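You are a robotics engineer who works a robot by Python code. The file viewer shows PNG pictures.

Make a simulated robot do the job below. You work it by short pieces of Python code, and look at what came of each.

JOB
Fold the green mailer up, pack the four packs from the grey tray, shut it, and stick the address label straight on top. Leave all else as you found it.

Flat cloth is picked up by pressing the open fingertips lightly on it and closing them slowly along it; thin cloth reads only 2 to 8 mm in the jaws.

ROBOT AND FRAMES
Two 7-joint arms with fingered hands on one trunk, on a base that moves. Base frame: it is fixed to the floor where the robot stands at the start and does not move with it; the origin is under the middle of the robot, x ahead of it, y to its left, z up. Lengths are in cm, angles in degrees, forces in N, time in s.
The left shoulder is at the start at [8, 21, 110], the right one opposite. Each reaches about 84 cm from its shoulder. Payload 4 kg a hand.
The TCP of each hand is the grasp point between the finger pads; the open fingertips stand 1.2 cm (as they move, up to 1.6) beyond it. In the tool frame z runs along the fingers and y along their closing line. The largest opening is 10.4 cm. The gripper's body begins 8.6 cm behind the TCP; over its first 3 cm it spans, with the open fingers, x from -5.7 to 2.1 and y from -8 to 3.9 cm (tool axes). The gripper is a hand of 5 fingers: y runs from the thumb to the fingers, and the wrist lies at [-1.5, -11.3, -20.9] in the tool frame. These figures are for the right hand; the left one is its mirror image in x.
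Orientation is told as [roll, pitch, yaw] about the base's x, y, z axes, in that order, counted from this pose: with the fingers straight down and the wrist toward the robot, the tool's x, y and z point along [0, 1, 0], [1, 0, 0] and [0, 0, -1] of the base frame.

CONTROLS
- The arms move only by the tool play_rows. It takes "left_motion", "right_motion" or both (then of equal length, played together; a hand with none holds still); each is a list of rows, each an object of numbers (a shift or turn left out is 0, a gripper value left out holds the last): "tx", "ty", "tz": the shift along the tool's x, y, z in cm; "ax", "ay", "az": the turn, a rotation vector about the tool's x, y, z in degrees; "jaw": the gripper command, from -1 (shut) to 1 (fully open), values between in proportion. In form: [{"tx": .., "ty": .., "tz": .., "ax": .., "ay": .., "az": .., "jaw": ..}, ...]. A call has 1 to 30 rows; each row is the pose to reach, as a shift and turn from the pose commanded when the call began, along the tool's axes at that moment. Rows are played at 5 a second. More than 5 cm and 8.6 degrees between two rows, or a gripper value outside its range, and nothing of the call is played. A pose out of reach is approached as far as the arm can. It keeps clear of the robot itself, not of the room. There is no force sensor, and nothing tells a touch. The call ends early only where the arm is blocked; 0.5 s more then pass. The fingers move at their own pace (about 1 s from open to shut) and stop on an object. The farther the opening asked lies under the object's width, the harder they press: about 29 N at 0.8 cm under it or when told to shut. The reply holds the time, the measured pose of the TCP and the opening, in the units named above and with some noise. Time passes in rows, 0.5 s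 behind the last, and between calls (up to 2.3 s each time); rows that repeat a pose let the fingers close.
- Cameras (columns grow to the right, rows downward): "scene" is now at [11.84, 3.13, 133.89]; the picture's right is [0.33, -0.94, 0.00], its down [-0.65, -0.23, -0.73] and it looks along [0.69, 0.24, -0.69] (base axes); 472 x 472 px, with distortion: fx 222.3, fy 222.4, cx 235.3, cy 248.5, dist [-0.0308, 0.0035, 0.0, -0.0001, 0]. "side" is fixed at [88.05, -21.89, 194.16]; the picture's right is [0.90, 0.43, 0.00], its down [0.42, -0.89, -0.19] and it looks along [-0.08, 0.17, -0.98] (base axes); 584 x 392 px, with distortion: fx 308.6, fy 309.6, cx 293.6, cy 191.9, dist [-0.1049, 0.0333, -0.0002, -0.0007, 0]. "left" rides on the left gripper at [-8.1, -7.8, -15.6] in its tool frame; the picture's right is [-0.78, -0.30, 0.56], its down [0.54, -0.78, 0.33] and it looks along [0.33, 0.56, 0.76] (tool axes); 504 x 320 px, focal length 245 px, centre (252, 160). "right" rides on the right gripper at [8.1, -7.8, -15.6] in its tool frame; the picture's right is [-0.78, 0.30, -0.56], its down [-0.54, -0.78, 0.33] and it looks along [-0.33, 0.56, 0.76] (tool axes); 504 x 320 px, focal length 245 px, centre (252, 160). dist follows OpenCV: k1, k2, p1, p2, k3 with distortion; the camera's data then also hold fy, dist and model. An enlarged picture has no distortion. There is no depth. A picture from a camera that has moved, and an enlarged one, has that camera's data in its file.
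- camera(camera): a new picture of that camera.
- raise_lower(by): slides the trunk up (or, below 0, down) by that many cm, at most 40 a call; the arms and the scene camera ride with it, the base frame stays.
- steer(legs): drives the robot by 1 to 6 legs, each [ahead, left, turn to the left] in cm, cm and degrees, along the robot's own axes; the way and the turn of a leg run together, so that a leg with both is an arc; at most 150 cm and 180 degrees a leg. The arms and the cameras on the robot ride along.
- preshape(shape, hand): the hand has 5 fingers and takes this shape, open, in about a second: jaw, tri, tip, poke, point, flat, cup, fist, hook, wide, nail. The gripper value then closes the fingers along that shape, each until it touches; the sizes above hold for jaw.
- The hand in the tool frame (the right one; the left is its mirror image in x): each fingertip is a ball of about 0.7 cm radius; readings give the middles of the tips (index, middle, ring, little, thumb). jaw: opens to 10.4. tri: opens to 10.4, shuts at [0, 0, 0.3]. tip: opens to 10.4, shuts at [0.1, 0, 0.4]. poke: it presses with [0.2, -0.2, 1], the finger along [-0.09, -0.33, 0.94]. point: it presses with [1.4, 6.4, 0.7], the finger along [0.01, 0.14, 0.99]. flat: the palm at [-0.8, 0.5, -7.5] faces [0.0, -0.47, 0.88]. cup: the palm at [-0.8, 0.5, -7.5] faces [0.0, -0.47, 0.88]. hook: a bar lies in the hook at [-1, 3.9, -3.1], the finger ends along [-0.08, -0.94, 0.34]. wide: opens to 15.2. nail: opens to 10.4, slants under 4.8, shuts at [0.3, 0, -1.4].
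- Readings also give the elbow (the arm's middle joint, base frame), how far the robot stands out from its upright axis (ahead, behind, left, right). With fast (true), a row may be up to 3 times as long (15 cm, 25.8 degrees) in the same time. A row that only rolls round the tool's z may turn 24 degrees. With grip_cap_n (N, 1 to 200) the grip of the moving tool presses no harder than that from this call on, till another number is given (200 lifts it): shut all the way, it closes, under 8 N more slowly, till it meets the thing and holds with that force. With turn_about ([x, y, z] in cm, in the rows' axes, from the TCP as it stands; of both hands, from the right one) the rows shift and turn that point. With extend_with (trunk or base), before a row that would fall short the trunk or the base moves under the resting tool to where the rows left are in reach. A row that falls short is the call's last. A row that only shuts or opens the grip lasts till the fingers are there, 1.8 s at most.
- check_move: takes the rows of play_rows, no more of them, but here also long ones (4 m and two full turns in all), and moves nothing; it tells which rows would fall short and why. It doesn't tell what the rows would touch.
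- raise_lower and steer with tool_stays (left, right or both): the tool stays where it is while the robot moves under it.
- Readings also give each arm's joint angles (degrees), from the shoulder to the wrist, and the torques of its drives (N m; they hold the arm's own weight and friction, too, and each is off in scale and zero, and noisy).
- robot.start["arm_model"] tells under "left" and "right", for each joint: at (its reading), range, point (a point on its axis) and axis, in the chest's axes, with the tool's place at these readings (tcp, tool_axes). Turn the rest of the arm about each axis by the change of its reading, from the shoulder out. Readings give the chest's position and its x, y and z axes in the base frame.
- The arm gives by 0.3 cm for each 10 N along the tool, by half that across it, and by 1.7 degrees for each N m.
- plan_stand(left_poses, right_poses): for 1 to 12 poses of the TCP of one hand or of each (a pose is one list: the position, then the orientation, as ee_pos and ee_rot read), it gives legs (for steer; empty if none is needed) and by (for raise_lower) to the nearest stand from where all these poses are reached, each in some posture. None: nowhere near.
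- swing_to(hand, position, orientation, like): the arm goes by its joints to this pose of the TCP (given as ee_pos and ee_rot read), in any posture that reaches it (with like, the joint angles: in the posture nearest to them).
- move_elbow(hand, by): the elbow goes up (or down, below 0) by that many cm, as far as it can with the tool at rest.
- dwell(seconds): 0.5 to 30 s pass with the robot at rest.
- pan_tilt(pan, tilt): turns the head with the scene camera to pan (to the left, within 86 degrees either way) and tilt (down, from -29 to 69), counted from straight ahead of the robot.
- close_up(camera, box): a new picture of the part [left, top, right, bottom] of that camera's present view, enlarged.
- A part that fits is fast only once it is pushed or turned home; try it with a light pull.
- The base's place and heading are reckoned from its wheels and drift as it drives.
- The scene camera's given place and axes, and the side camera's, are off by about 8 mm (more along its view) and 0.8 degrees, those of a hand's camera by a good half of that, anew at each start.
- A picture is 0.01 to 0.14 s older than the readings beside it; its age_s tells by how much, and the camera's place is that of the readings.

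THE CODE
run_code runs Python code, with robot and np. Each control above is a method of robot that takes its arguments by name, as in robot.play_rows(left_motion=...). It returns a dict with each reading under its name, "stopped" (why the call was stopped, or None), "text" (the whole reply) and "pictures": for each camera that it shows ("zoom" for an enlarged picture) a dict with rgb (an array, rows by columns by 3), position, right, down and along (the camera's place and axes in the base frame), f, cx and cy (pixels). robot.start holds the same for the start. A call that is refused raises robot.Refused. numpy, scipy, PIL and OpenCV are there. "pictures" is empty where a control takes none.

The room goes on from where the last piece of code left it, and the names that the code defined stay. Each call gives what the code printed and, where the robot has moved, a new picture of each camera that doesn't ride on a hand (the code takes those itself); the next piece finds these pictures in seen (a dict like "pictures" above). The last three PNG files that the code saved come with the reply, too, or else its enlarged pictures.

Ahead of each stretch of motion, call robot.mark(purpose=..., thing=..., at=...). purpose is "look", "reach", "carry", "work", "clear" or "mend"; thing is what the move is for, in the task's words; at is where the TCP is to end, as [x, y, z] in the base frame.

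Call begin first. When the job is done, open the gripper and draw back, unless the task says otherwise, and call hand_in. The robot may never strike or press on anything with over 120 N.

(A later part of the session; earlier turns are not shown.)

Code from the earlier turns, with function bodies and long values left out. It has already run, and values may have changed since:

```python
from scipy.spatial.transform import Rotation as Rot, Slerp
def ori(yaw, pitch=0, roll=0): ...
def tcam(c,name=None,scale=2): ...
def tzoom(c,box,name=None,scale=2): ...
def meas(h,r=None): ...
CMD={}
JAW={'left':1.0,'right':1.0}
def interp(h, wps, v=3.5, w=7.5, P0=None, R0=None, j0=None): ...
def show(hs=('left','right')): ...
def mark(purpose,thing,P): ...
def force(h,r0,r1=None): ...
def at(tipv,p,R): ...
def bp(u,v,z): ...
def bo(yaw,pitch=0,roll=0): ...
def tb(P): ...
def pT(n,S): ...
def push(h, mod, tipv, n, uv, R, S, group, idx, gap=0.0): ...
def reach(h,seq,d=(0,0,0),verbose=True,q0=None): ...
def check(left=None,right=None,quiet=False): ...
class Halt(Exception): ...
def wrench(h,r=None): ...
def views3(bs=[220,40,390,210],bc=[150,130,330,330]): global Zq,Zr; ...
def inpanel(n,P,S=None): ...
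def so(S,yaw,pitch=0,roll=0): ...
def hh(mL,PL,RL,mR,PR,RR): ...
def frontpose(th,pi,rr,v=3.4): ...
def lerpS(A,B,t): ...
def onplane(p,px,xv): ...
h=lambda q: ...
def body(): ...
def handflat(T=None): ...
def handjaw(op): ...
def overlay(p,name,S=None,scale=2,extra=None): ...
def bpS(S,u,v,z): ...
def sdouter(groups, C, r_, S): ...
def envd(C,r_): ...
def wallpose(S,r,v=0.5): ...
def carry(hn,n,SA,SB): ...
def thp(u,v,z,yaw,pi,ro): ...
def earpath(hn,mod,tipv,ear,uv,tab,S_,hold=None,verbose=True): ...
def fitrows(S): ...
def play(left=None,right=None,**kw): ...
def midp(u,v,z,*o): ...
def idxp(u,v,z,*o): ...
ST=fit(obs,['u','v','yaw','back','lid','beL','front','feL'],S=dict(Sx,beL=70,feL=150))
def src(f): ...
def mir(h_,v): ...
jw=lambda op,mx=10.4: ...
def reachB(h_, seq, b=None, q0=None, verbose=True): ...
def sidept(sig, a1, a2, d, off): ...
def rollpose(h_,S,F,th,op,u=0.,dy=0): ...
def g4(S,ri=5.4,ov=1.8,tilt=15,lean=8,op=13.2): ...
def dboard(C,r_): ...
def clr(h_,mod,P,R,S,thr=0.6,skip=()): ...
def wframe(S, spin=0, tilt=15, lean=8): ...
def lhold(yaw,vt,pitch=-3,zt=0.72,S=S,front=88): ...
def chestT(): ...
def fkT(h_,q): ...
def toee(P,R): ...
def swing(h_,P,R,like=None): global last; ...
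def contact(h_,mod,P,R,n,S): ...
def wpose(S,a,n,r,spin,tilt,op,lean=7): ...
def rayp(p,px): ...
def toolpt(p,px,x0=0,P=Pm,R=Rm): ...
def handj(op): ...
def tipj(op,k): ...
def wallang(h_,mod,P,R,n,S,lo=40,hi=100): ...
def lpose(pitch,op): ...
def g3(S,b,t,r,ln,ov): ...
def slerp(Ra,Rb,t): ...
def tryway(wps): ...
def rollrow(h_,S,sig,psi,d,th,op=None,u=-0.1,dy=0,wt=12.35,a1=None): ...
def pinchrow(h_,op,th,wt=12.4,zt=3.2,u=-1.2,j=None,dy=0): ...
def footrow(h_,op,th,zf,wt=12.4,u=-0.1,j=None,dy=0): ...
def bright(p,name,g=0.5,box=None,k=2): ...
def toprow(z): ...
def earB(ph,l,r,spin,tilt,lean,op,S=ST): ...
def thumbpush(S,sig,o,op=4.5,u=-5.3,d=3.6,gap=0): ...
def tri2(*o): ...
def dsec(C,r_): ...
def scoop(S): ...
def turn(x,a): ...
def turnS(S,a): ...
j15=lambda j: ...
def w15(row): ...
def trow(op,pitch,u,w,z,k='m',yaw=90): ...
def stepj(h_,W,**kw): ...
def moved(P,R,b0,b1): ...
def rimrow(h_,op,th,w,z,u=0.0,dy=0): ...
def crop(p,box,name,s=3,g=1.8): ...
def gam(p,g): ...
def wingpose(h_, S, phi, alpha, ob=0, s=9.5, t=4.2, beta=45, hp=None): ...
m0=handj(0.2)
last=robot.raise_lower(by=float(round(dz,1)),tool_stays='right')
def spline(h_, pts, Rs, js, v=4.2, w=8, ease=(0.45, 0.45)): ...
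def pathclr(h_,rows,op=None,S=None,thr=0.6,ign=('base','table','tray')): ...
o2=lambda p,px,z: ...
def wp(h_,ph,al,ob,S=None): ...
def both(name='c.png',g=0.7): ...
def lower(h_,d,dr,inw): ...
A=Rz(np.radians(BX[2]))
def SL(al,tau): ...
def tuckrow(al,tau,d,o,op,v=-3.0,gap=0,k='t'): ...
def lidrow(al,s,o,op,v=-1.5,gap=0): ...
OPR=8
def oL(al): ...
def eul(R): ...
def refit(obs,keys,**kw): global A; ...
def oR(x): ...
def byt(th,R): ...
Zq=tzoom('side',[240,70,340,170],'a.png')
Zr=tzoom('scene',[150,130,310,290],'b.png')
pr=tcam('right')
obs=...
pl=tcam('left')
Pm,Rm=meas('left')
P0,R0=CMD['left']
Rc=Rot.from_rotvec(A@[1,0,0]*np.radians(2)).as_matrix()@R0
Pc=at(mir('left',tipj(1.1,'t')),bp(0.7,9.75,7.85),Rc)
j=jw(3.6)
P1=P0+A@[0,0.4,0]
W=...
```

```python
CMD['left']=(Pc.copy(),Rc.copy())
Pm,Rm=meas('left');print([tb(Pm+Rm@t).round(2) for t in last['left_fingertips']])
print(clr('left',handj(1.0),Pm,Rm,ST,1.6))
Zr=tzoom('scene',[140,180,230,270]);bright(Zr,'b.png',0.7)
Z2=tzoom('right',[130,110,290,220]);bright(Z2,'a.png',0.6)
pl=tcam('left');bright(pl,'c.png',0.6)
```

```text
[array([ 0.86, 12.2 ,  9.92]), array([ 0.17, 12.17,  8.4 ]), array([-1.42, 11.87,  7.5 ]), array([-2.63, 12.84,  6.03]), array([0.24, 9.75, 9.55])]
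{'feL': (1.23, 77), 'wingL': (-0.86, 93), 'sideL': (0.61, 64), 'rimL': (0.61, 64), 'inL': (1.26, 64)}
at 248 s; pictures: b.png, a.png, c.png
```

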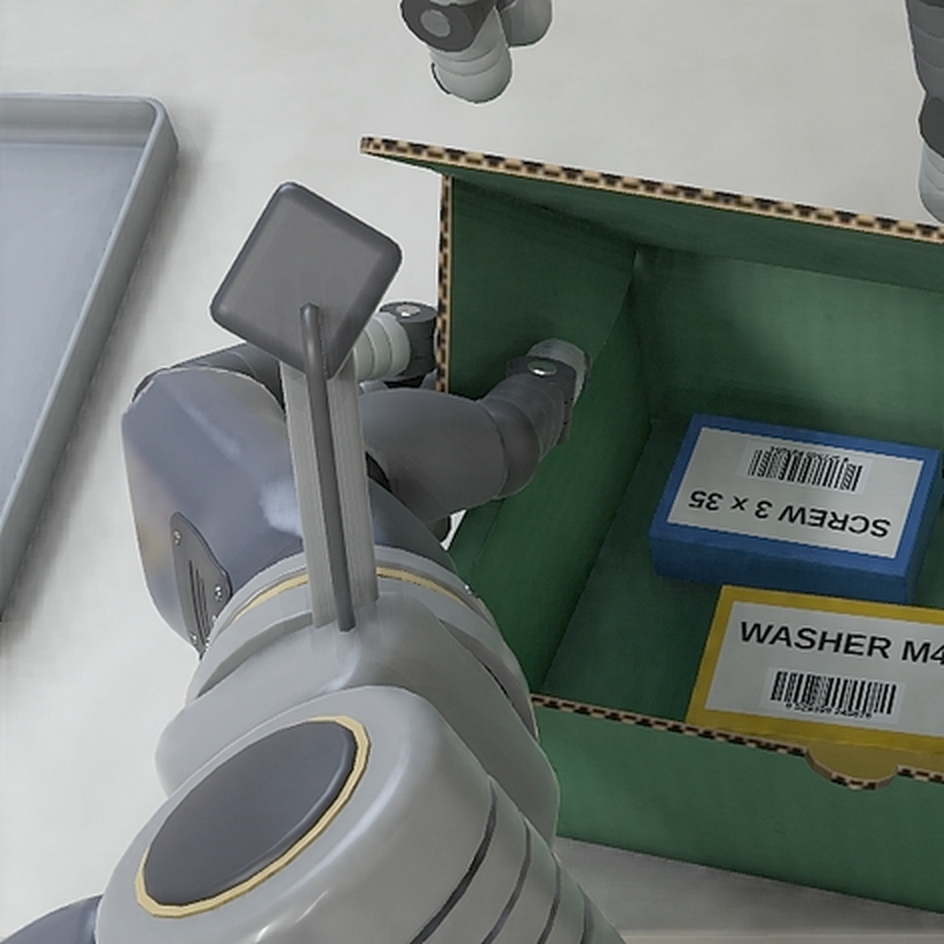

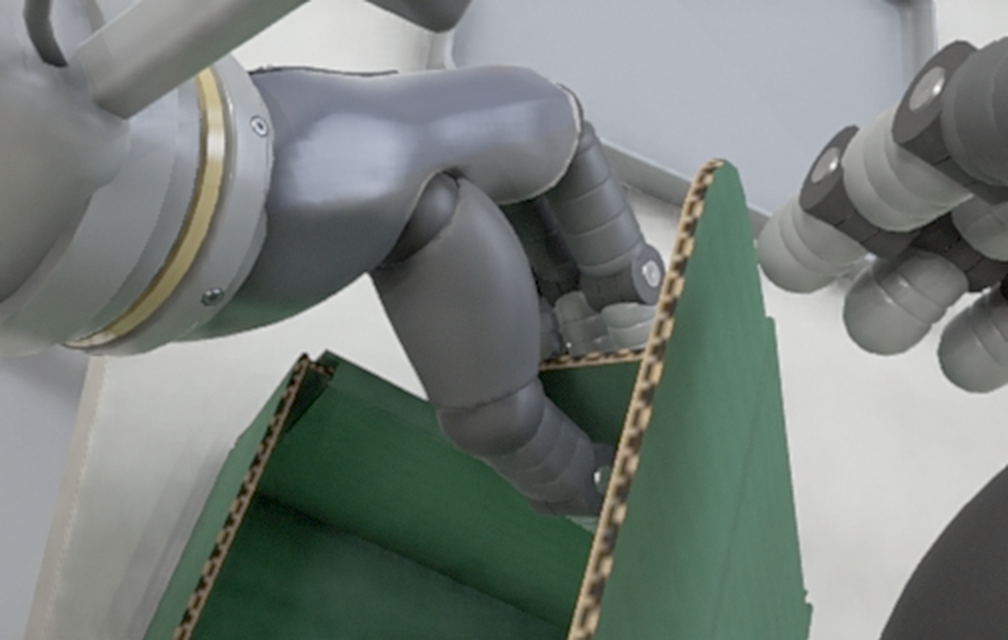

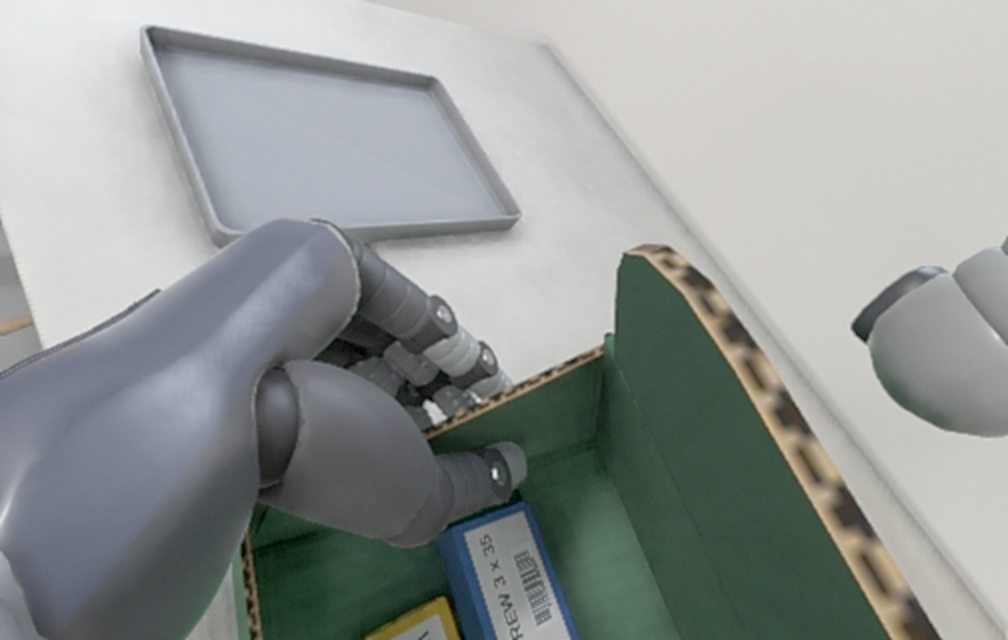

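```python
Pl=Pm+0.35*(Pc-Pm)
VT=-2.0
def oR(x): return (np.interp(x,[-35,0,60],[84,80,68]),np.interp(x,[-35,0,30,60],[6,12,24,33]),np.interp(x,[-35,0,60],[0,-4,-18]))
al=48.5
rows=[(CMD['right'][0],CMD['right'][1],JAW['right'])]*2+[tuckrow(al,tau,d,oR(tau-al),OPR,VT) for tau,d in [(5,5.65),(12,5.55),(20,5.4),(28,5.3),(36,5.2)]]
for r_ in rows: print(r_[0].round(1),hh(m0,Pm,Rm,handj(OPR),r_[0],r_[1]))
mark('work','green mailer tuck flap',rows[-1][0])
r0=last
play(left=[((Pl+Pc)/2,Rc,-1),(Pl,Rc,-1)],right=rows)
print(force('right',r0),last['left_fingertips'])
Zq=tzoom('side',[240,70,340,170],'a.png');Zr=tzoom('scene',[150,130,310,290],'b.png')
pr=tcam('right');overlay(gam(pr,0.7),'c.png',SL(al,33))
```

```text
[-12.3   6.  103.7] 4.51
[-12.3   6.  103.7] 4.51
[-12.7   6.1 103.2] 4.11
[-13.2   6.2 102.7] 3.6
[-13.5   6.2 102.1] 3.22
[-13.8   6.3 101.5] 2.89
[-13.9   6.3 101. ] 2.65
left pos [-6.04 13.91 90.16] err [-0.15  0.18  0.93] rerr [ 1.25 -0.71 -0.2 ] w 0.43 
   q [ 46.1  38.6 -93.9 118.6 -23.1 -92.  149. ] tq [-0.1   0.51 -1.97 -2.42  3.43 -1.46 -0.32]
right pos [-13.97   6.22 101.23] err [-0.03 -0.04  0.26] rerr [-0.22  0.16 -0.13] w 7.92 
   q [ 21.5  77.6 -58.7 101.3  76.9 -76.4   3. ] tq [ 0.29  8.88  3.19  0.95 -0.01  0.67 -0.05]
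[-0.68 -0.66  6.07] [[-0.48, -0.55, -0.15], [1.08, 0.03, 0.14], [2.61, -0.19, -0.37], [4.29, 0.45, -1.18], [0.18, -1.87, 0.27]]
at 250 s; pictures: scene, side, a.png, b.png, c.png
```

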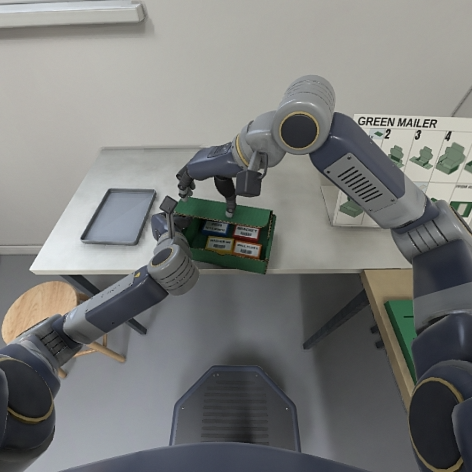

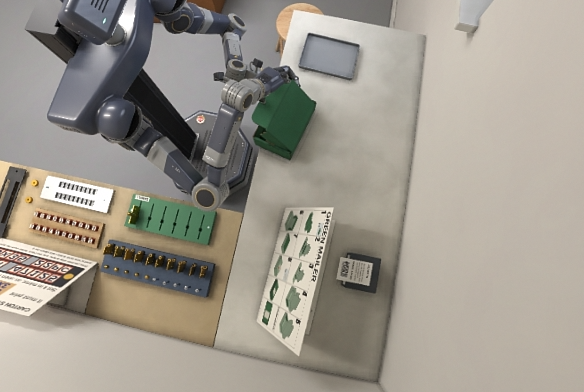

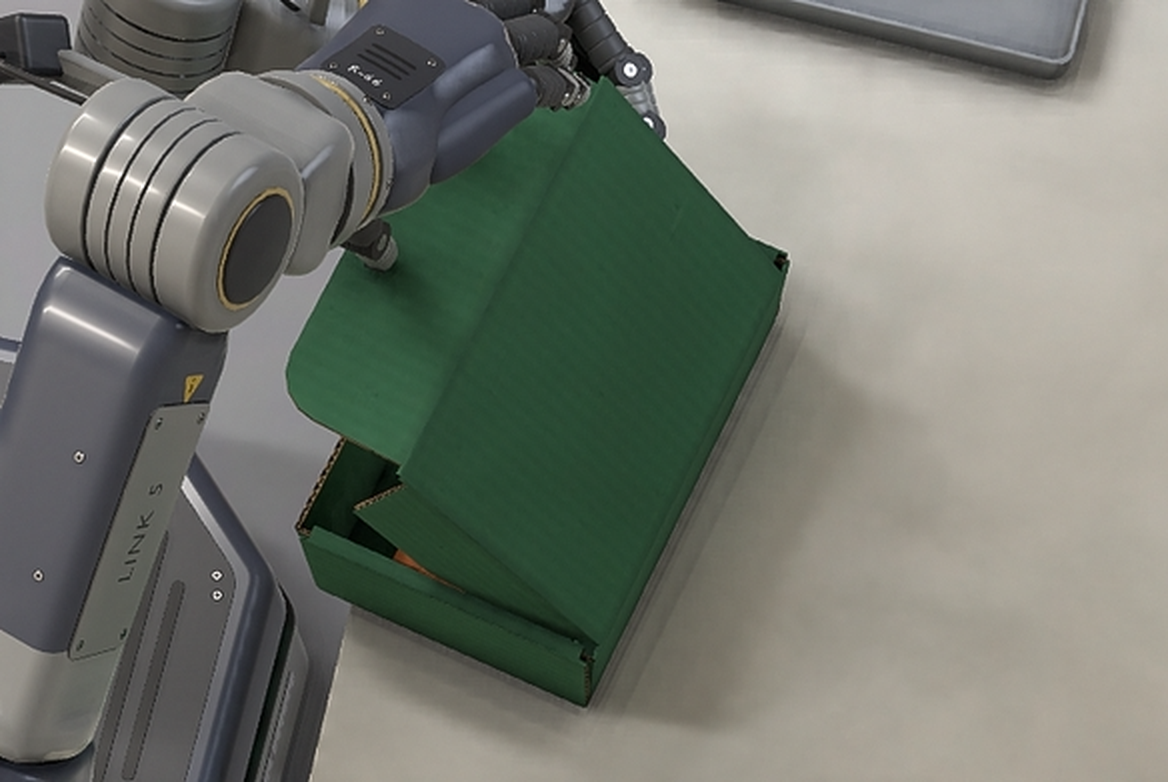

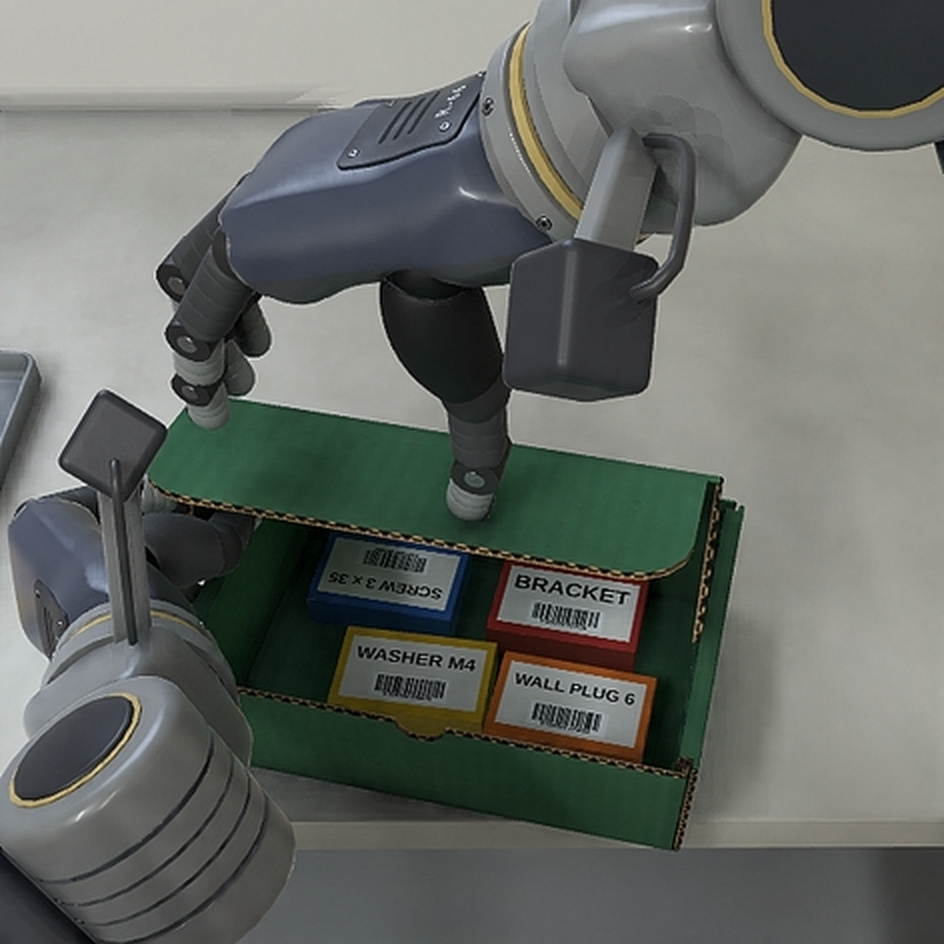

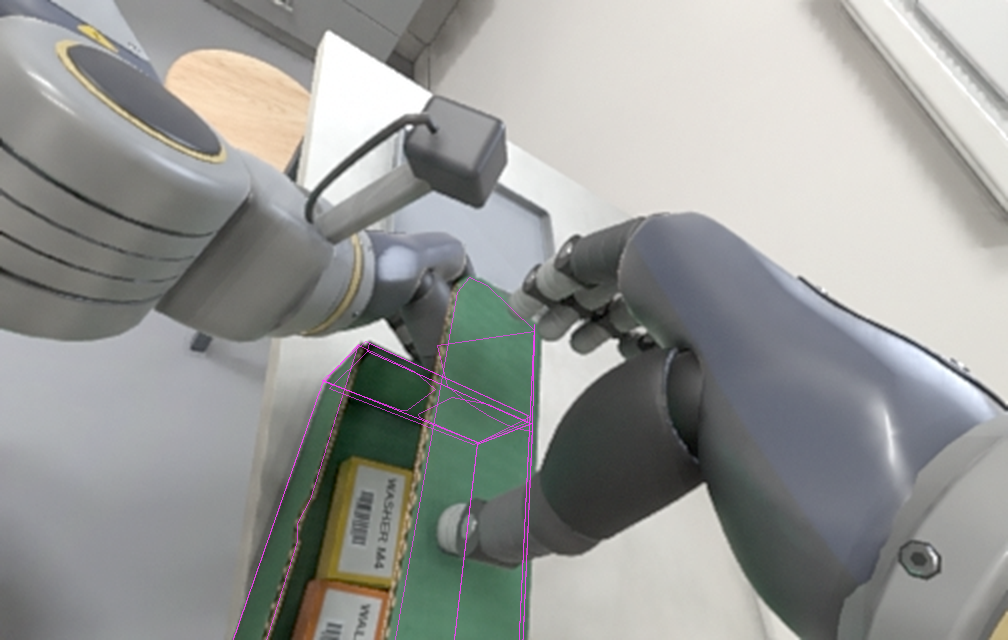

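```python
obs=[(Zq,(398,478),'lid',(28.65,-10.4)),(Zq,(586,707),'base',(7.35,-11.45)),(Zq,(318,587),'base',(-7.4,-11.45)),(Zq,(591,659),'back',(14.35,-11.2)),(Zq,(789,264),'back',(14.35,11.2)),(Zq,(298,528),'front',(-14.45,-11.2)),(Zq,(356,509),'wingR',(25.8,-16.5)),(Zq,(602,76),'lid',(28.65,10.4)),
(Zr,(722,478),'lid',(28.65,-10.4)),(Zr,(691,774),'front',(-14.45,-11.2)),(Zr,(678,849),'base',(-7.4,-11.45)),(Zr,(742,506),'sideR',(7.4,-18.55)),(Zr,(648,577),'tuck',(35.1,-7.95)),(Zr,(172,498),'tuck',(35.1,7.95))]
refit(obs,['u','v','yaw','back','lid','wingR','front','tuck'],tuck=33)
Pm,Rm=meas('right');print(inpanel('tuck',Pm+Rm@last['right_fingertips'][4],ST))
PLm,RLm=meas('left');al=180-ST['back']-ST['lid']
for tau,d in [(45,5.05),(55,4.9),(62,4.8),(69,4.7),(76,4.6),(83,4.5)]:
    r_=tuckrow(al,tau,d,oR(tau-al),OPR,VT)
    print(tau,clr('left',m0,PLm,RLm,SL(al,tau),3).get('tuck'),hh(m0,PLm,RLm,handj(OPR),r_[0],r_[1]),clr('right',handj(OPR),r_[0],r_[1],SL(al,tau),1.2))
```

```text
{'u': -8.72, 'v': 1.97, 'yaw': -12.71, 'back': 87.43, 'lid': 43.88, 'wingR': 89.33, 'front': 86.75, 'tuck': 36.8} res [  0.3   0.9  -1.3  -1.3   2.1   1.7   0.3   1.2  -5.7  -2.7  -0.9   2.4   0.4   0.2  -2.1   3.9   2.    1.9  -1.5  -0.2   0.7   0.1  -1.4   0.7
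 -15.9  -3.6  11.1  -0.3]
alpha 48.7
[33.94 -1.66 -1.05]
45 (2.21, 3) 2.35 {'tuck': (-0.02, 93)}
55 (1.67, 3) 2.38 {'tuck': (-0.02, 93)}
62 (1.44, 80) 2.52 {'tuck': (-0.02, 93)}
69 (0.87, 80) 2.74 {'tuck': (-0.02, 93)}
76 (0.41, 81) 3.02 {'tuck': (-0.02, 93)}
83 (-0.11, 81) 3.34 {'tuck': (-0.02, 93)}
at 250 s; pictures: none, as the robot has not moved
```

```python
rows=[tuckrow(al,tau,d,oR(tau-al),OPR,VT+0.3) for tau,d in [(46,5.1),(55,4.95),(64,4.8),(73,4.7)]]
mark('work','green mailer tuck flap',rows[-1][0])
play(right=rows);show(['left'])
print(force('right',r0))
Zq=tzoom('side',[240,70,340,170],'a.png');Zr=tzoom('scene',[150,130,310,290],'b.png')
pr=tcam('right');overlay(gam(pr,0.7),'c.png',SL(al,71))
```

```text
right pos [-13.75   5.49  99.02] err [-0.36 -0.09  0.21] rerr [-0.21  0.08 -0.04] w 7.76 
   q [ 29.3  67.3 -65.9 116.   54.6 -65.8  12.7] tq [-0.16  8.22  2.36 -0.01 -0.13  0.32 -0.01]
left pos [-6.03 13.86 90.17] err [-0.14  0.13  0.94] rerr [ 0.92 -1.02 -0.25] w 0.42 
   q [ 46.4  38.5 -94.1 118.6 -23.3 -91.5 149.3] tq [-0.1   0.38 -1.99 -1.92  3.33 -1.59 -0.39]
[-2.13 -2.7   8.44]
at 251 s; pictures: scene, side, a.png, b.png, c.png
```

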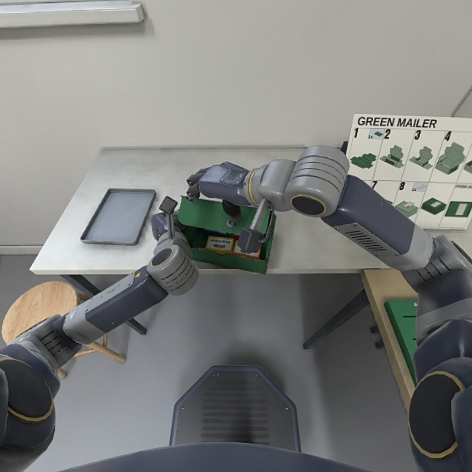

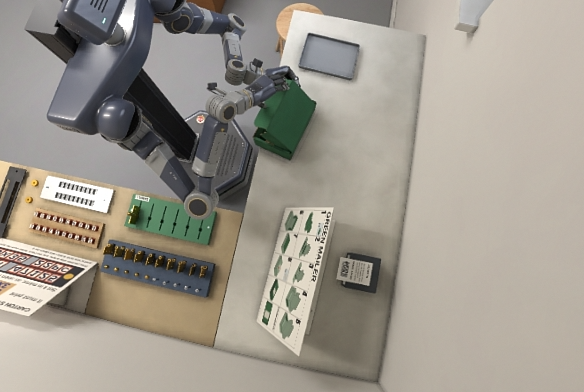

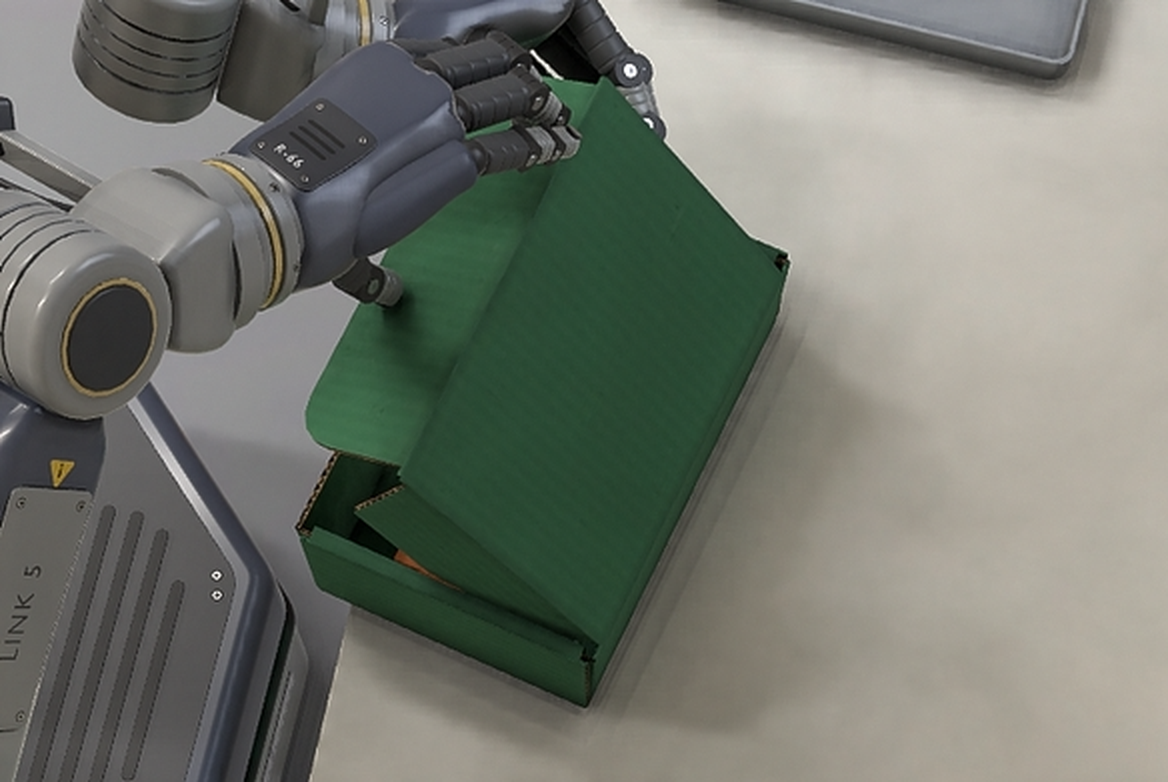

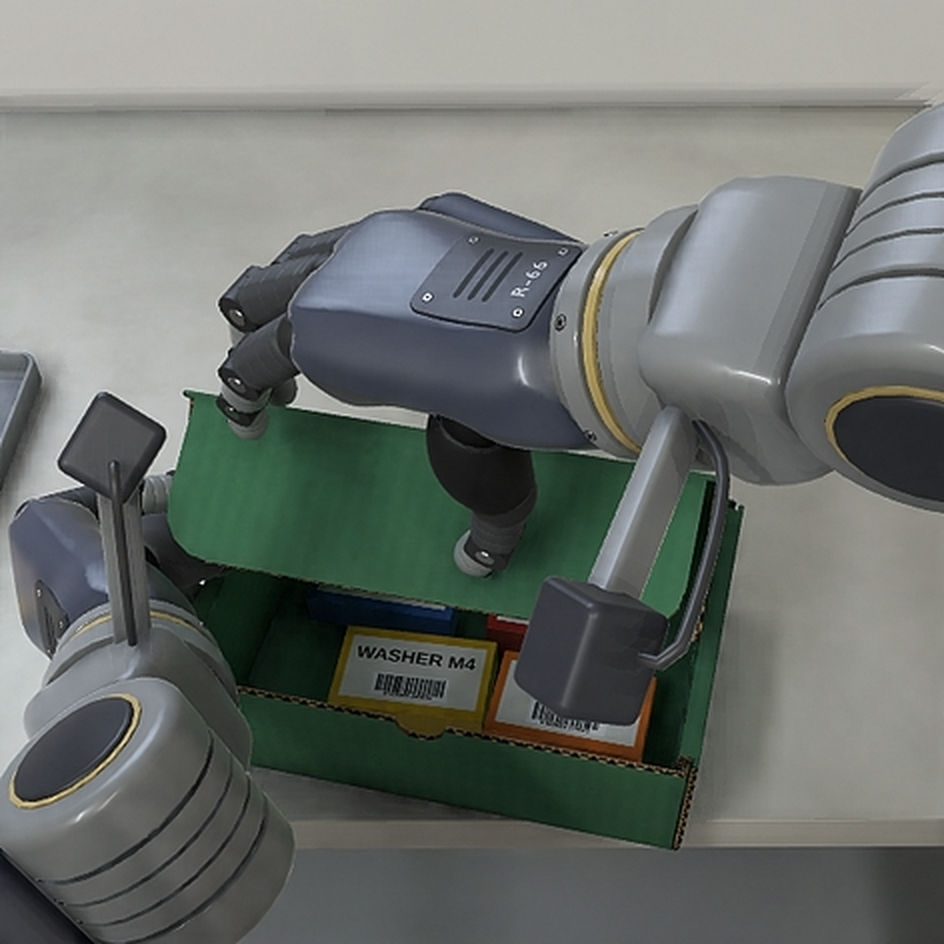

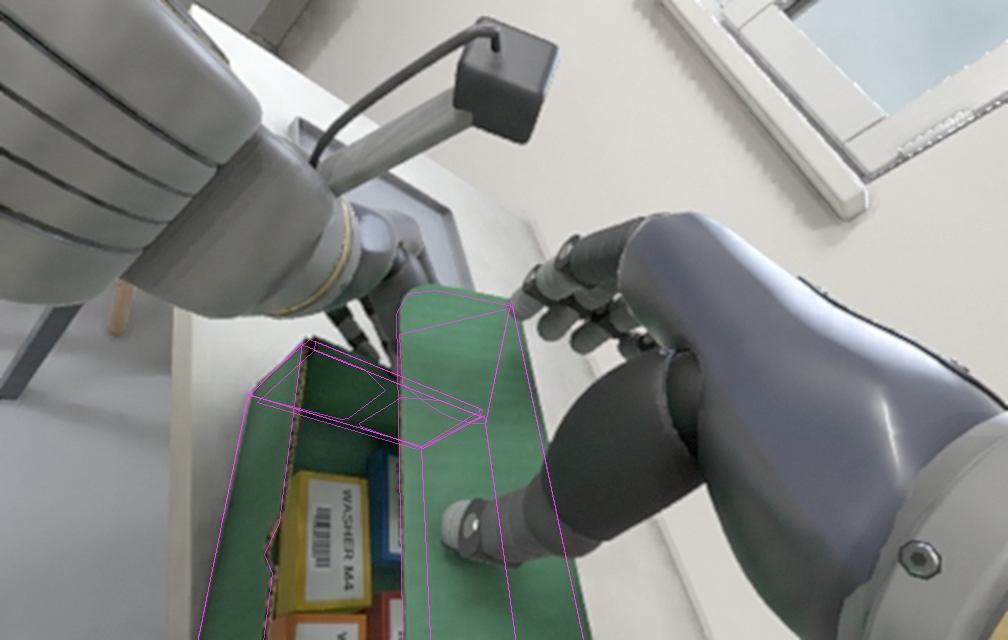

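```python
ST.update(tuck=71)
PLm,RLm=meas('left');P0,R0=CMD['left'];PRm,RRm=meas('right')
def lidrow(al,s,o,op,v=-1.5,gap=0):
    S=SL(al,90);R=bo(*o);mod=handj(op)
    return push('left',mod,mir('left',tipj(op,'i')),'lid',(14.35+s,v),R,S,['lid'],np.arange(26,94),0)+pT('lid',S)[0][:,2]*(-gap),R,jw(op)
def oL(al): return (-85,0,-13*al/50)
OPL=5.5;SLD=6.2;VL=-4.0
Pe,Re,je=lidrow(al,SLD,oL(al),OPL,VL,gap=1.0);nl=-pT('lid',ST)[0][:,2]
j1=jw(2.6);P1=PLm+A@[-0.1,-0.2,0.1]
Ra=ori(48,5,-42);Rb_=ori(5,8,-25);Rc_=ori(-50,5,-15)
pts=[P1,P1+A@[-4.6,-0.2,0.0],P1+A@[-5.4,5.0,0.5],np.array([-6,24,94]),np.array([0,22,98]),np.array([1,13,99]),Pe+nl*2.2+[0,1.5,0.5],Pe]
Rs=[R0,R0,slerp(R0,Ra,0.3),Ra,Rb_,Rc_,slerp(Rc_,Re,0.9),Re]
rl=[(P1,R0,j1)]*3+spline('left',pts,Rs,[j1,j1,j1,j1,j1,je,je,je],v=3.2,w=8.3,ease=(0.35,0.3));print(len(rl))
pathclr('left',rl,thr=1.2)
print([hh(handj((r_[2]+1)*5.2),r_[0],r_[1],handj(OPR),PRm,RRm) for r_ in rl])
print(check(left=rl));Q,E=reachB('left',rl);print(Q[::3].round())
```

```text
29
   left [-6.2 13.7 90.3] {'tuck': (0.44, 80), 'wingL': (-0.28, 93)}
   left [-6.2 13.7 90.3] {'tuck': (0.44, 80), 'wingL': (-0.28, 93)}
   left [-6.2 13.7 90.3] {'tuck': (0.44, 80), 'wingL': (-0.28, 93)}
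   left [-7.8 13.7 90.3] {'tuck': (0.69, 81), 'wingL': (0.06, 93), 'sideL': (1.19, 64), 'rimL': (1.19, 64)}
   left [-10.7  14.4  90.3] {'wingL': (0.51, 93), 'sideL': (1.19, 64), 'rimL': (1.19, 64)}
   left [-3.6  0.3 93.4] {'lid': (0.99, 93)}
[2.49, 2.49, 2.49, 3.75, 6.13, 7.55, 8.93, 9.28, 9.58, 9.65, 10.21, 10.79, 11.39, 11.93, 12.32, 12.65, 12.85, 12.85, 12.18, 11.38, 10.6, 9.91, 9.14, 8.25, 7.5, 6.95, 6.45, 4.48, 3.62]
True
left err [0. 0. 0. 0. 0. 0. 0. 0. 0. 0. 0. 0. 0. 0. 0. 0. 0. 0. 0. 0. 0. 0. 0. 0. 0. 0. 0. 0. 0.] q0 [ 45.  36. -90. 118. -23. -91. 147.] qN [   2.   79.  -44.   38.   85. -102.  -58.]
[[  45.   36.  -90.  118.  -23.  -91.  147.]
 [  48.   28.  -90.  121.  -29.  -90.  140.]
 [  75.   38. -102.  131.  -13.  -82.  127.]
 [  68.   55.  -78.  122.   21.  -78.   98.]
 [  62.   64.  -67.  108.   46.  -69.   66.]
 [  54.   69.  -59.   93.   66.  -70.   33.]
 [  44.   71.  -52.   80.   79.  -76.    5.]
 [  30.   76.  -48.   64.   86.  -86.  -19.]
 [  15.   80.  -45.   48.   88.  -95.  -40.]
 [   2.   80.  -45.   37.   86. -101.  -58.]]
at 251 s; pictures: scene, side
```

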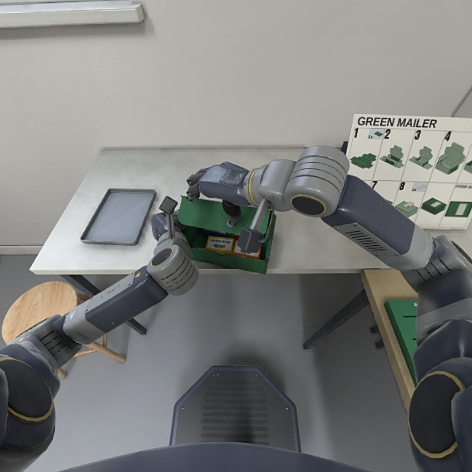

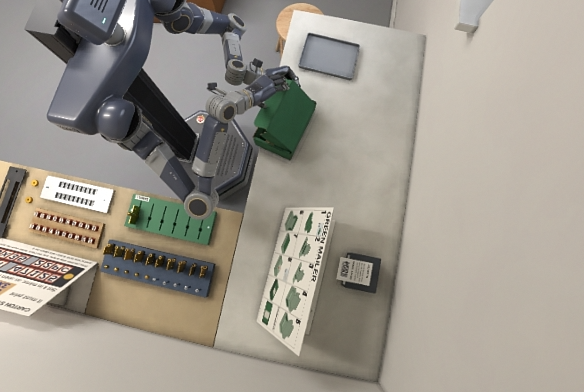

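```python
j1=jw(3.7)
rl=[(P1,R0,j1)]*3+spline('left',pts,Rs,[j1,j1,j1,j1,j1,je,je,je],v=3.2,w=8.3,ease=(0.35,0.3))
pathclr('left',rl[:9],thr=1.0)
mark('reach','green mailer lid',Pe)
play(left=rl[:7]);show(['right'])
Zq=tzoom('side',[240,70,340,170],'a.png');Zr=tzoom('scene',[150,130,310,290],'b.png')
pr=tcam('right');overlay(gam(pr,0.7),'c.png',ST)
```

```text
left [-6.2 13.7 90.3] {'tuck': (0.43, 80), 'wingL': (0.25, 93)}
   left [-6.2 13.7 90.3] {'tuck': (0.43, 80), 'wingL': (0.25, 93)}
   left [-6.2 13.7 90.3] {'tuck': (0.43, 80), 'wingL': (0.25, 93)}
   left [-7.8 13.7 90.3] {'tuck': (0.68, 81), 'wingL': (0.59, 93)}
   left [-10.7  14.4  90.3] {'wingL': (0.93, 93)}
   left [-10.6  17.   90.4] {'wingL': (0.89, 93)}
left pos [-10.49  20.16  90.67] err [-0.24  0.04 -0.19] rerr [ 0.38 -0.22 -0.06] w 3.72 
   q [  73.    46.5 -106.7  132.5  -11.7  -84.   136.9] tq [ 0.38  5.5   3.71  3.79 -1.12  0.52 -0.11]
right pos [-13.57   5.6   98.63] err [-0.18  0.01 -0.18] rerr [-0.04  0.2  -0.06] w 7.91 
   q [ 29.5  66.9 -66.1 116.2  54.3 -65.6  12.8] tq [ 0.37  8.91  4.01  0.96 -0.54  0.75 -0.14]
at 253 s; pictures: scene, side, a.png, b.png, c.png
```

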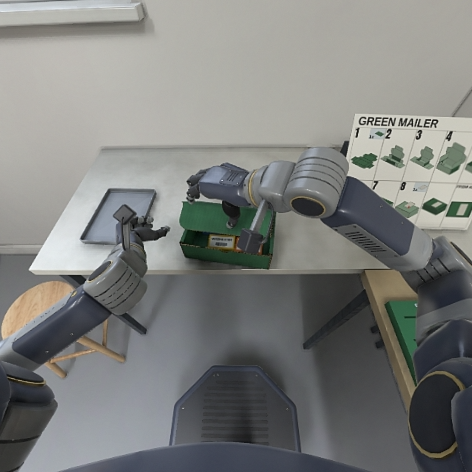

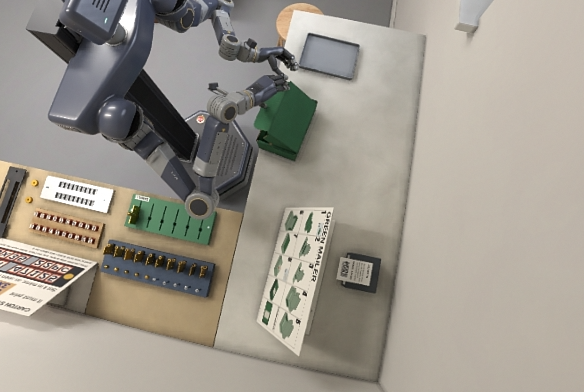

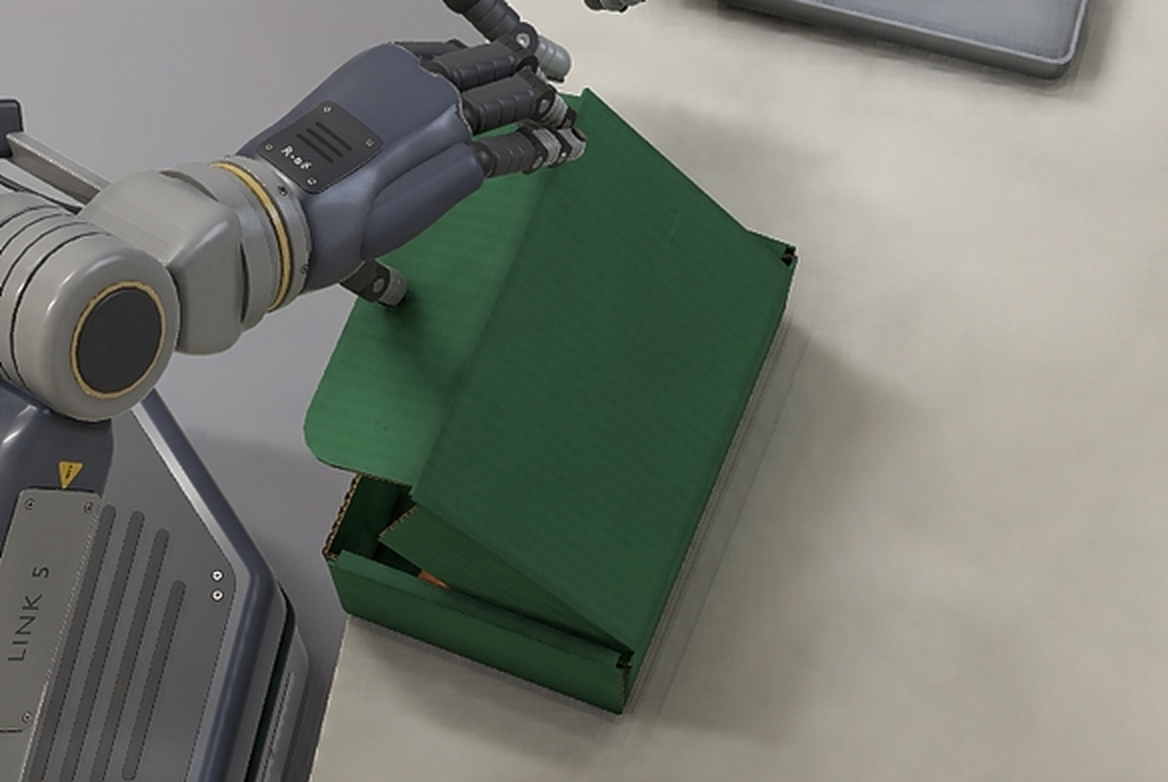

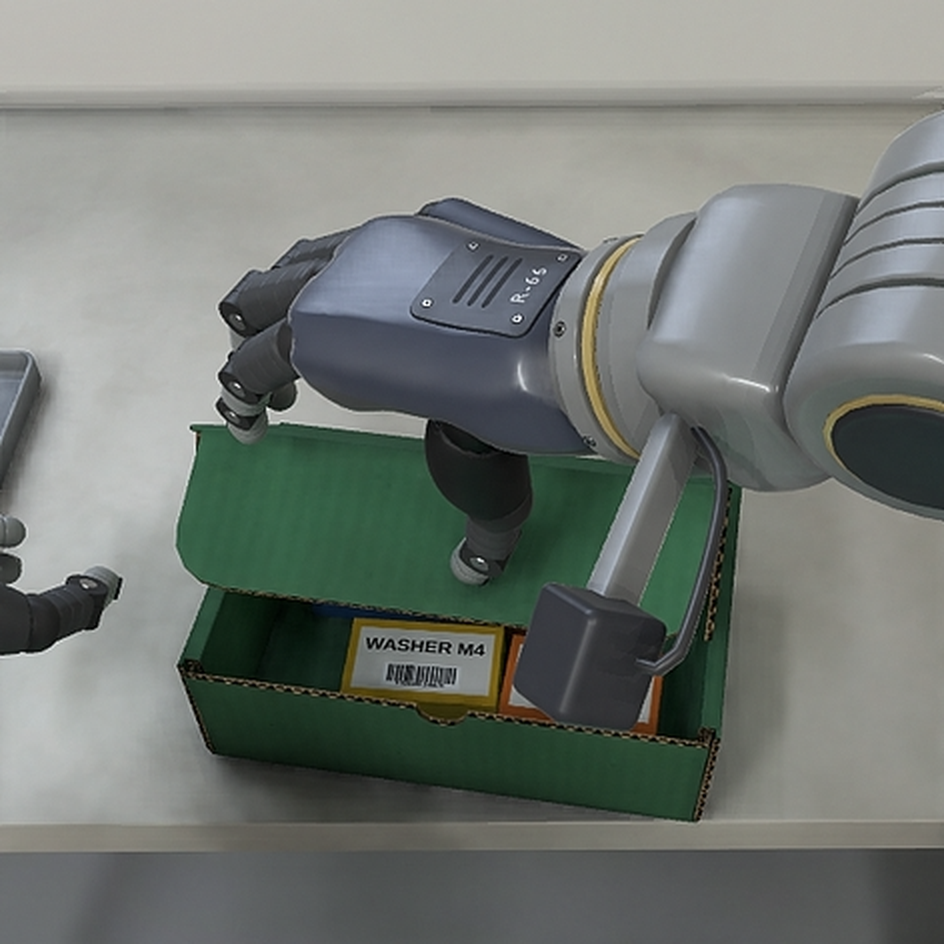

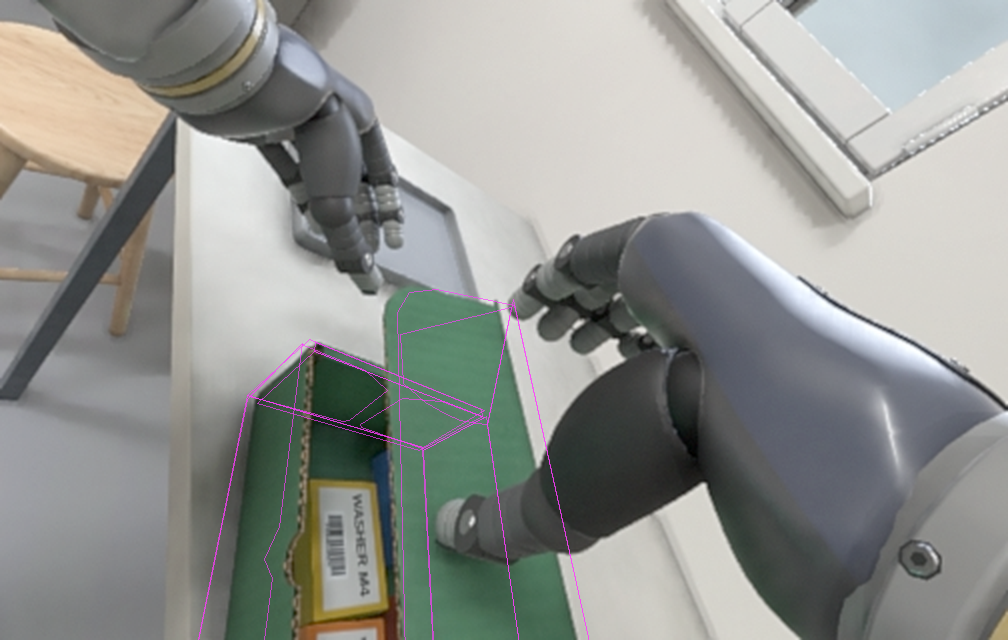

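```python
obs=[(Zq,(410,499),'lid',(28.65,-10.4)),(Zq,(620,713),'base',(7.35,-11.45)),(Zq,(345,610),'base',(-7.4,-11.45)),(Zq,(630,667),'back',(14.35,-11.2)),(Zq,(797,262),'back',(14.35,11.2)),(Zq,(325,553),'front',(-14.45,-11.2)),(Zq,(380,538),'wingR',(25.8,-16.5)),(Zq,(585,89),'lid',(28.65,10.4)),
(Zr,(192,427),'lid',(28.65,10.4)),(Zr,(713,745),'front',(-14.45,-11.2)),(Zr,(696,820),'base',(-7.4,-11.45)),(Zr,(213,754),'base',(-7.4,11.45)),(Zr,(183,672),'front',(-14.45,11.2)),(Zr,(215,588),'tuck',(35.1,7.95)),(Zr,(178,545),'tuck',(33.1,9.95)),(Zq,(322,460),'tuck',(33.1,-9.95))]
refit(obs,['u','v','yaw','back','lid','wingR','front','tuck'],tuck=58,yaw=-8)
PRm,RRm=meas('right');print(inpanel('tuck',PRm+RRm@last['right_fingertips'][4],ST))
al=180-ST['back']-ST['lid']
Pe,Re,je=lidrow(al,SLD,oL(al),OPL,VL,gap=0.25);nl=-pT('lid',ST)[0][:,2]
P0,R0=CMD['left']
pts=[P0,np.array([-6,24,94]),np.array([0,22,97.5]),np.array([1.5,13,98]),Pe+nl*2.6+[0,1.5,0.5],Pe]
Rs=[R0,Ra,Rb_,Rc_,slerp(Rc_,Re,0.9),Re]
rl=spline('left',pts,Rs,[j1,j1,j1,je,je,je],v=3.5,w=8.3,ease=(0.6,0.25));print(len(rl))
pathclr('left',rl,thr=1.5)
print([hh(handj((r_[2]+1)*5.2),r_[0],r_[1],handj(OPR),PRm,RRm) for r_ in rl])
overlay(Zr,'b.png',ST)
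```

```text
{'u': -7.73, 'v': 1.73, 'yaw': -9.46, 'back': 86.88, 'lid': 51.35, 'wingR': 88.69, 'front': 86.75, 'tuck': 56.71} res [-1.3 -1.8 -1.6 -1.3  1.5 -0.8 -1.7 -0.3 -2.1 -4.1 -0.4 -0.7  0.6  0.3 -1.3  3.5  2.   6.4 -5.4 -0.7 -1.4  1.   1.1 -1.8  3.3  0.7  0.9  2.1 -0.7
 -9.1  2.9  4.6]
alpha 41.8
[33.36 -1.26 -1.12]
22
   left [-3.1  0.8 93.2] {'lid': (1.09, 93)}
   left [-3.6  0.5 92.5] {'lid': (0.26, 93)}
[9.13, 9.58, 9.72, 10.12, 10.66, 11.19, 11.69, 12.07, 12.34, 12.56, 12.63, 12.45, 11.82, 11.1, 10.41, 9.66, 8.62, 7.58, 6.7, 5.83, 3.48, 2.67]
at 253 s; pictures: b.png
```

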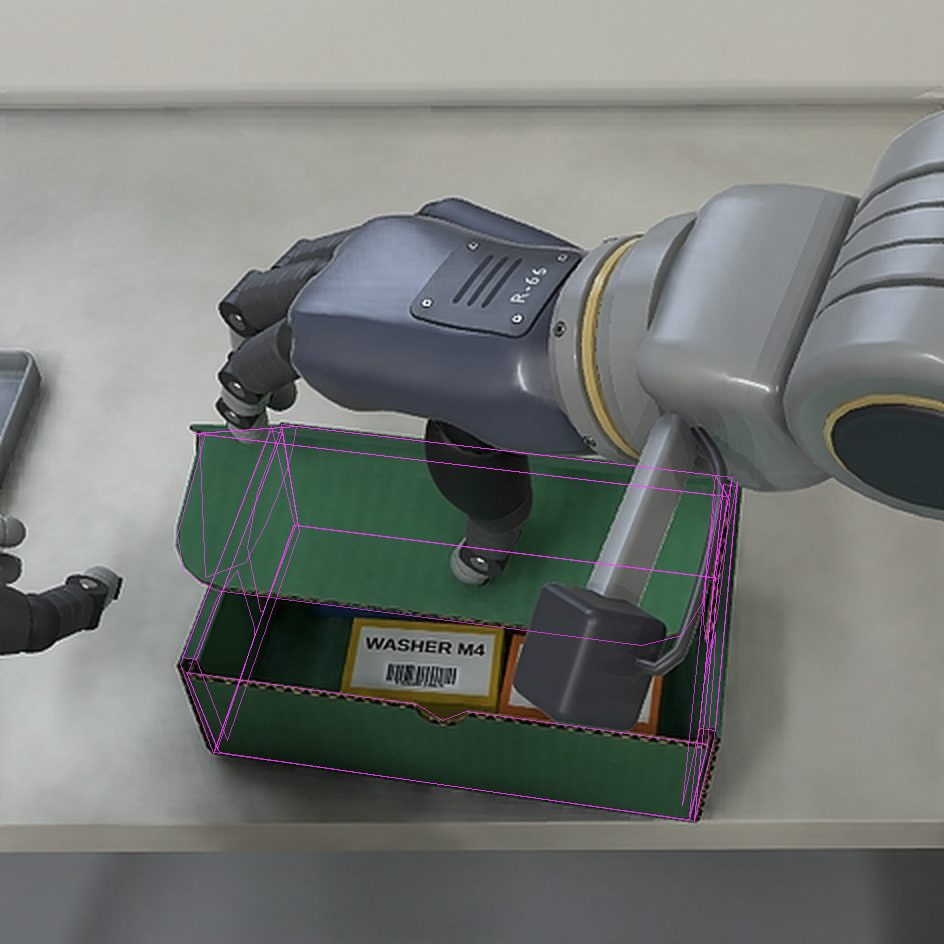

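```python
mark('reach','green mailer lid',Pe)
play(left=rl);show(['right'])
Pm,Rm=meas('left');print([inpanel('lid',Pm+Rm@t,ST).round(2) for t in last['left_fingertips']])
Zq=tzoom('side',[240,70,340,170],'a.png');Zr=tzoom('scene',[150,130,310,290],'b.png')
pl=tcam('left');overlay(gam(pl,0.7),'c.png',ST)
```

```text
left pos [-3.5   0.74 92.34] err [ 0.12  0.19 -0.11] rerr [ 0.3   0.02 -0.04] w 5.38 
   q [ 11.7  85.1 -73.7  47.5 111.6 -87.1 -54.7] tq [-0.59 14.58  4.53  1.55  0.67  0.18 -0.01]
right pos [-13.45   5.62  98.66] err [-0.05  0.03 -0.15] rerr [-0.04  0.2  -0.16] w 7.99 
   q [ 29.5  66.8 -66.2 116.4  54.  -65.6  13. ] tq [ 0.88  8.41  3.78  0.77 -0.52  0.84 -0.2 ]
[array([20.35, -3.74, -1.09]), array([18.99, -3.66, -2.03]), array([17.67, -3.52, -3.18]), array([17.19, -3.67, -4.97]), array([20.44,  3.19, -1.14])]
at 258 s; pictures: scene, side, a.png, b.png, c.png
```

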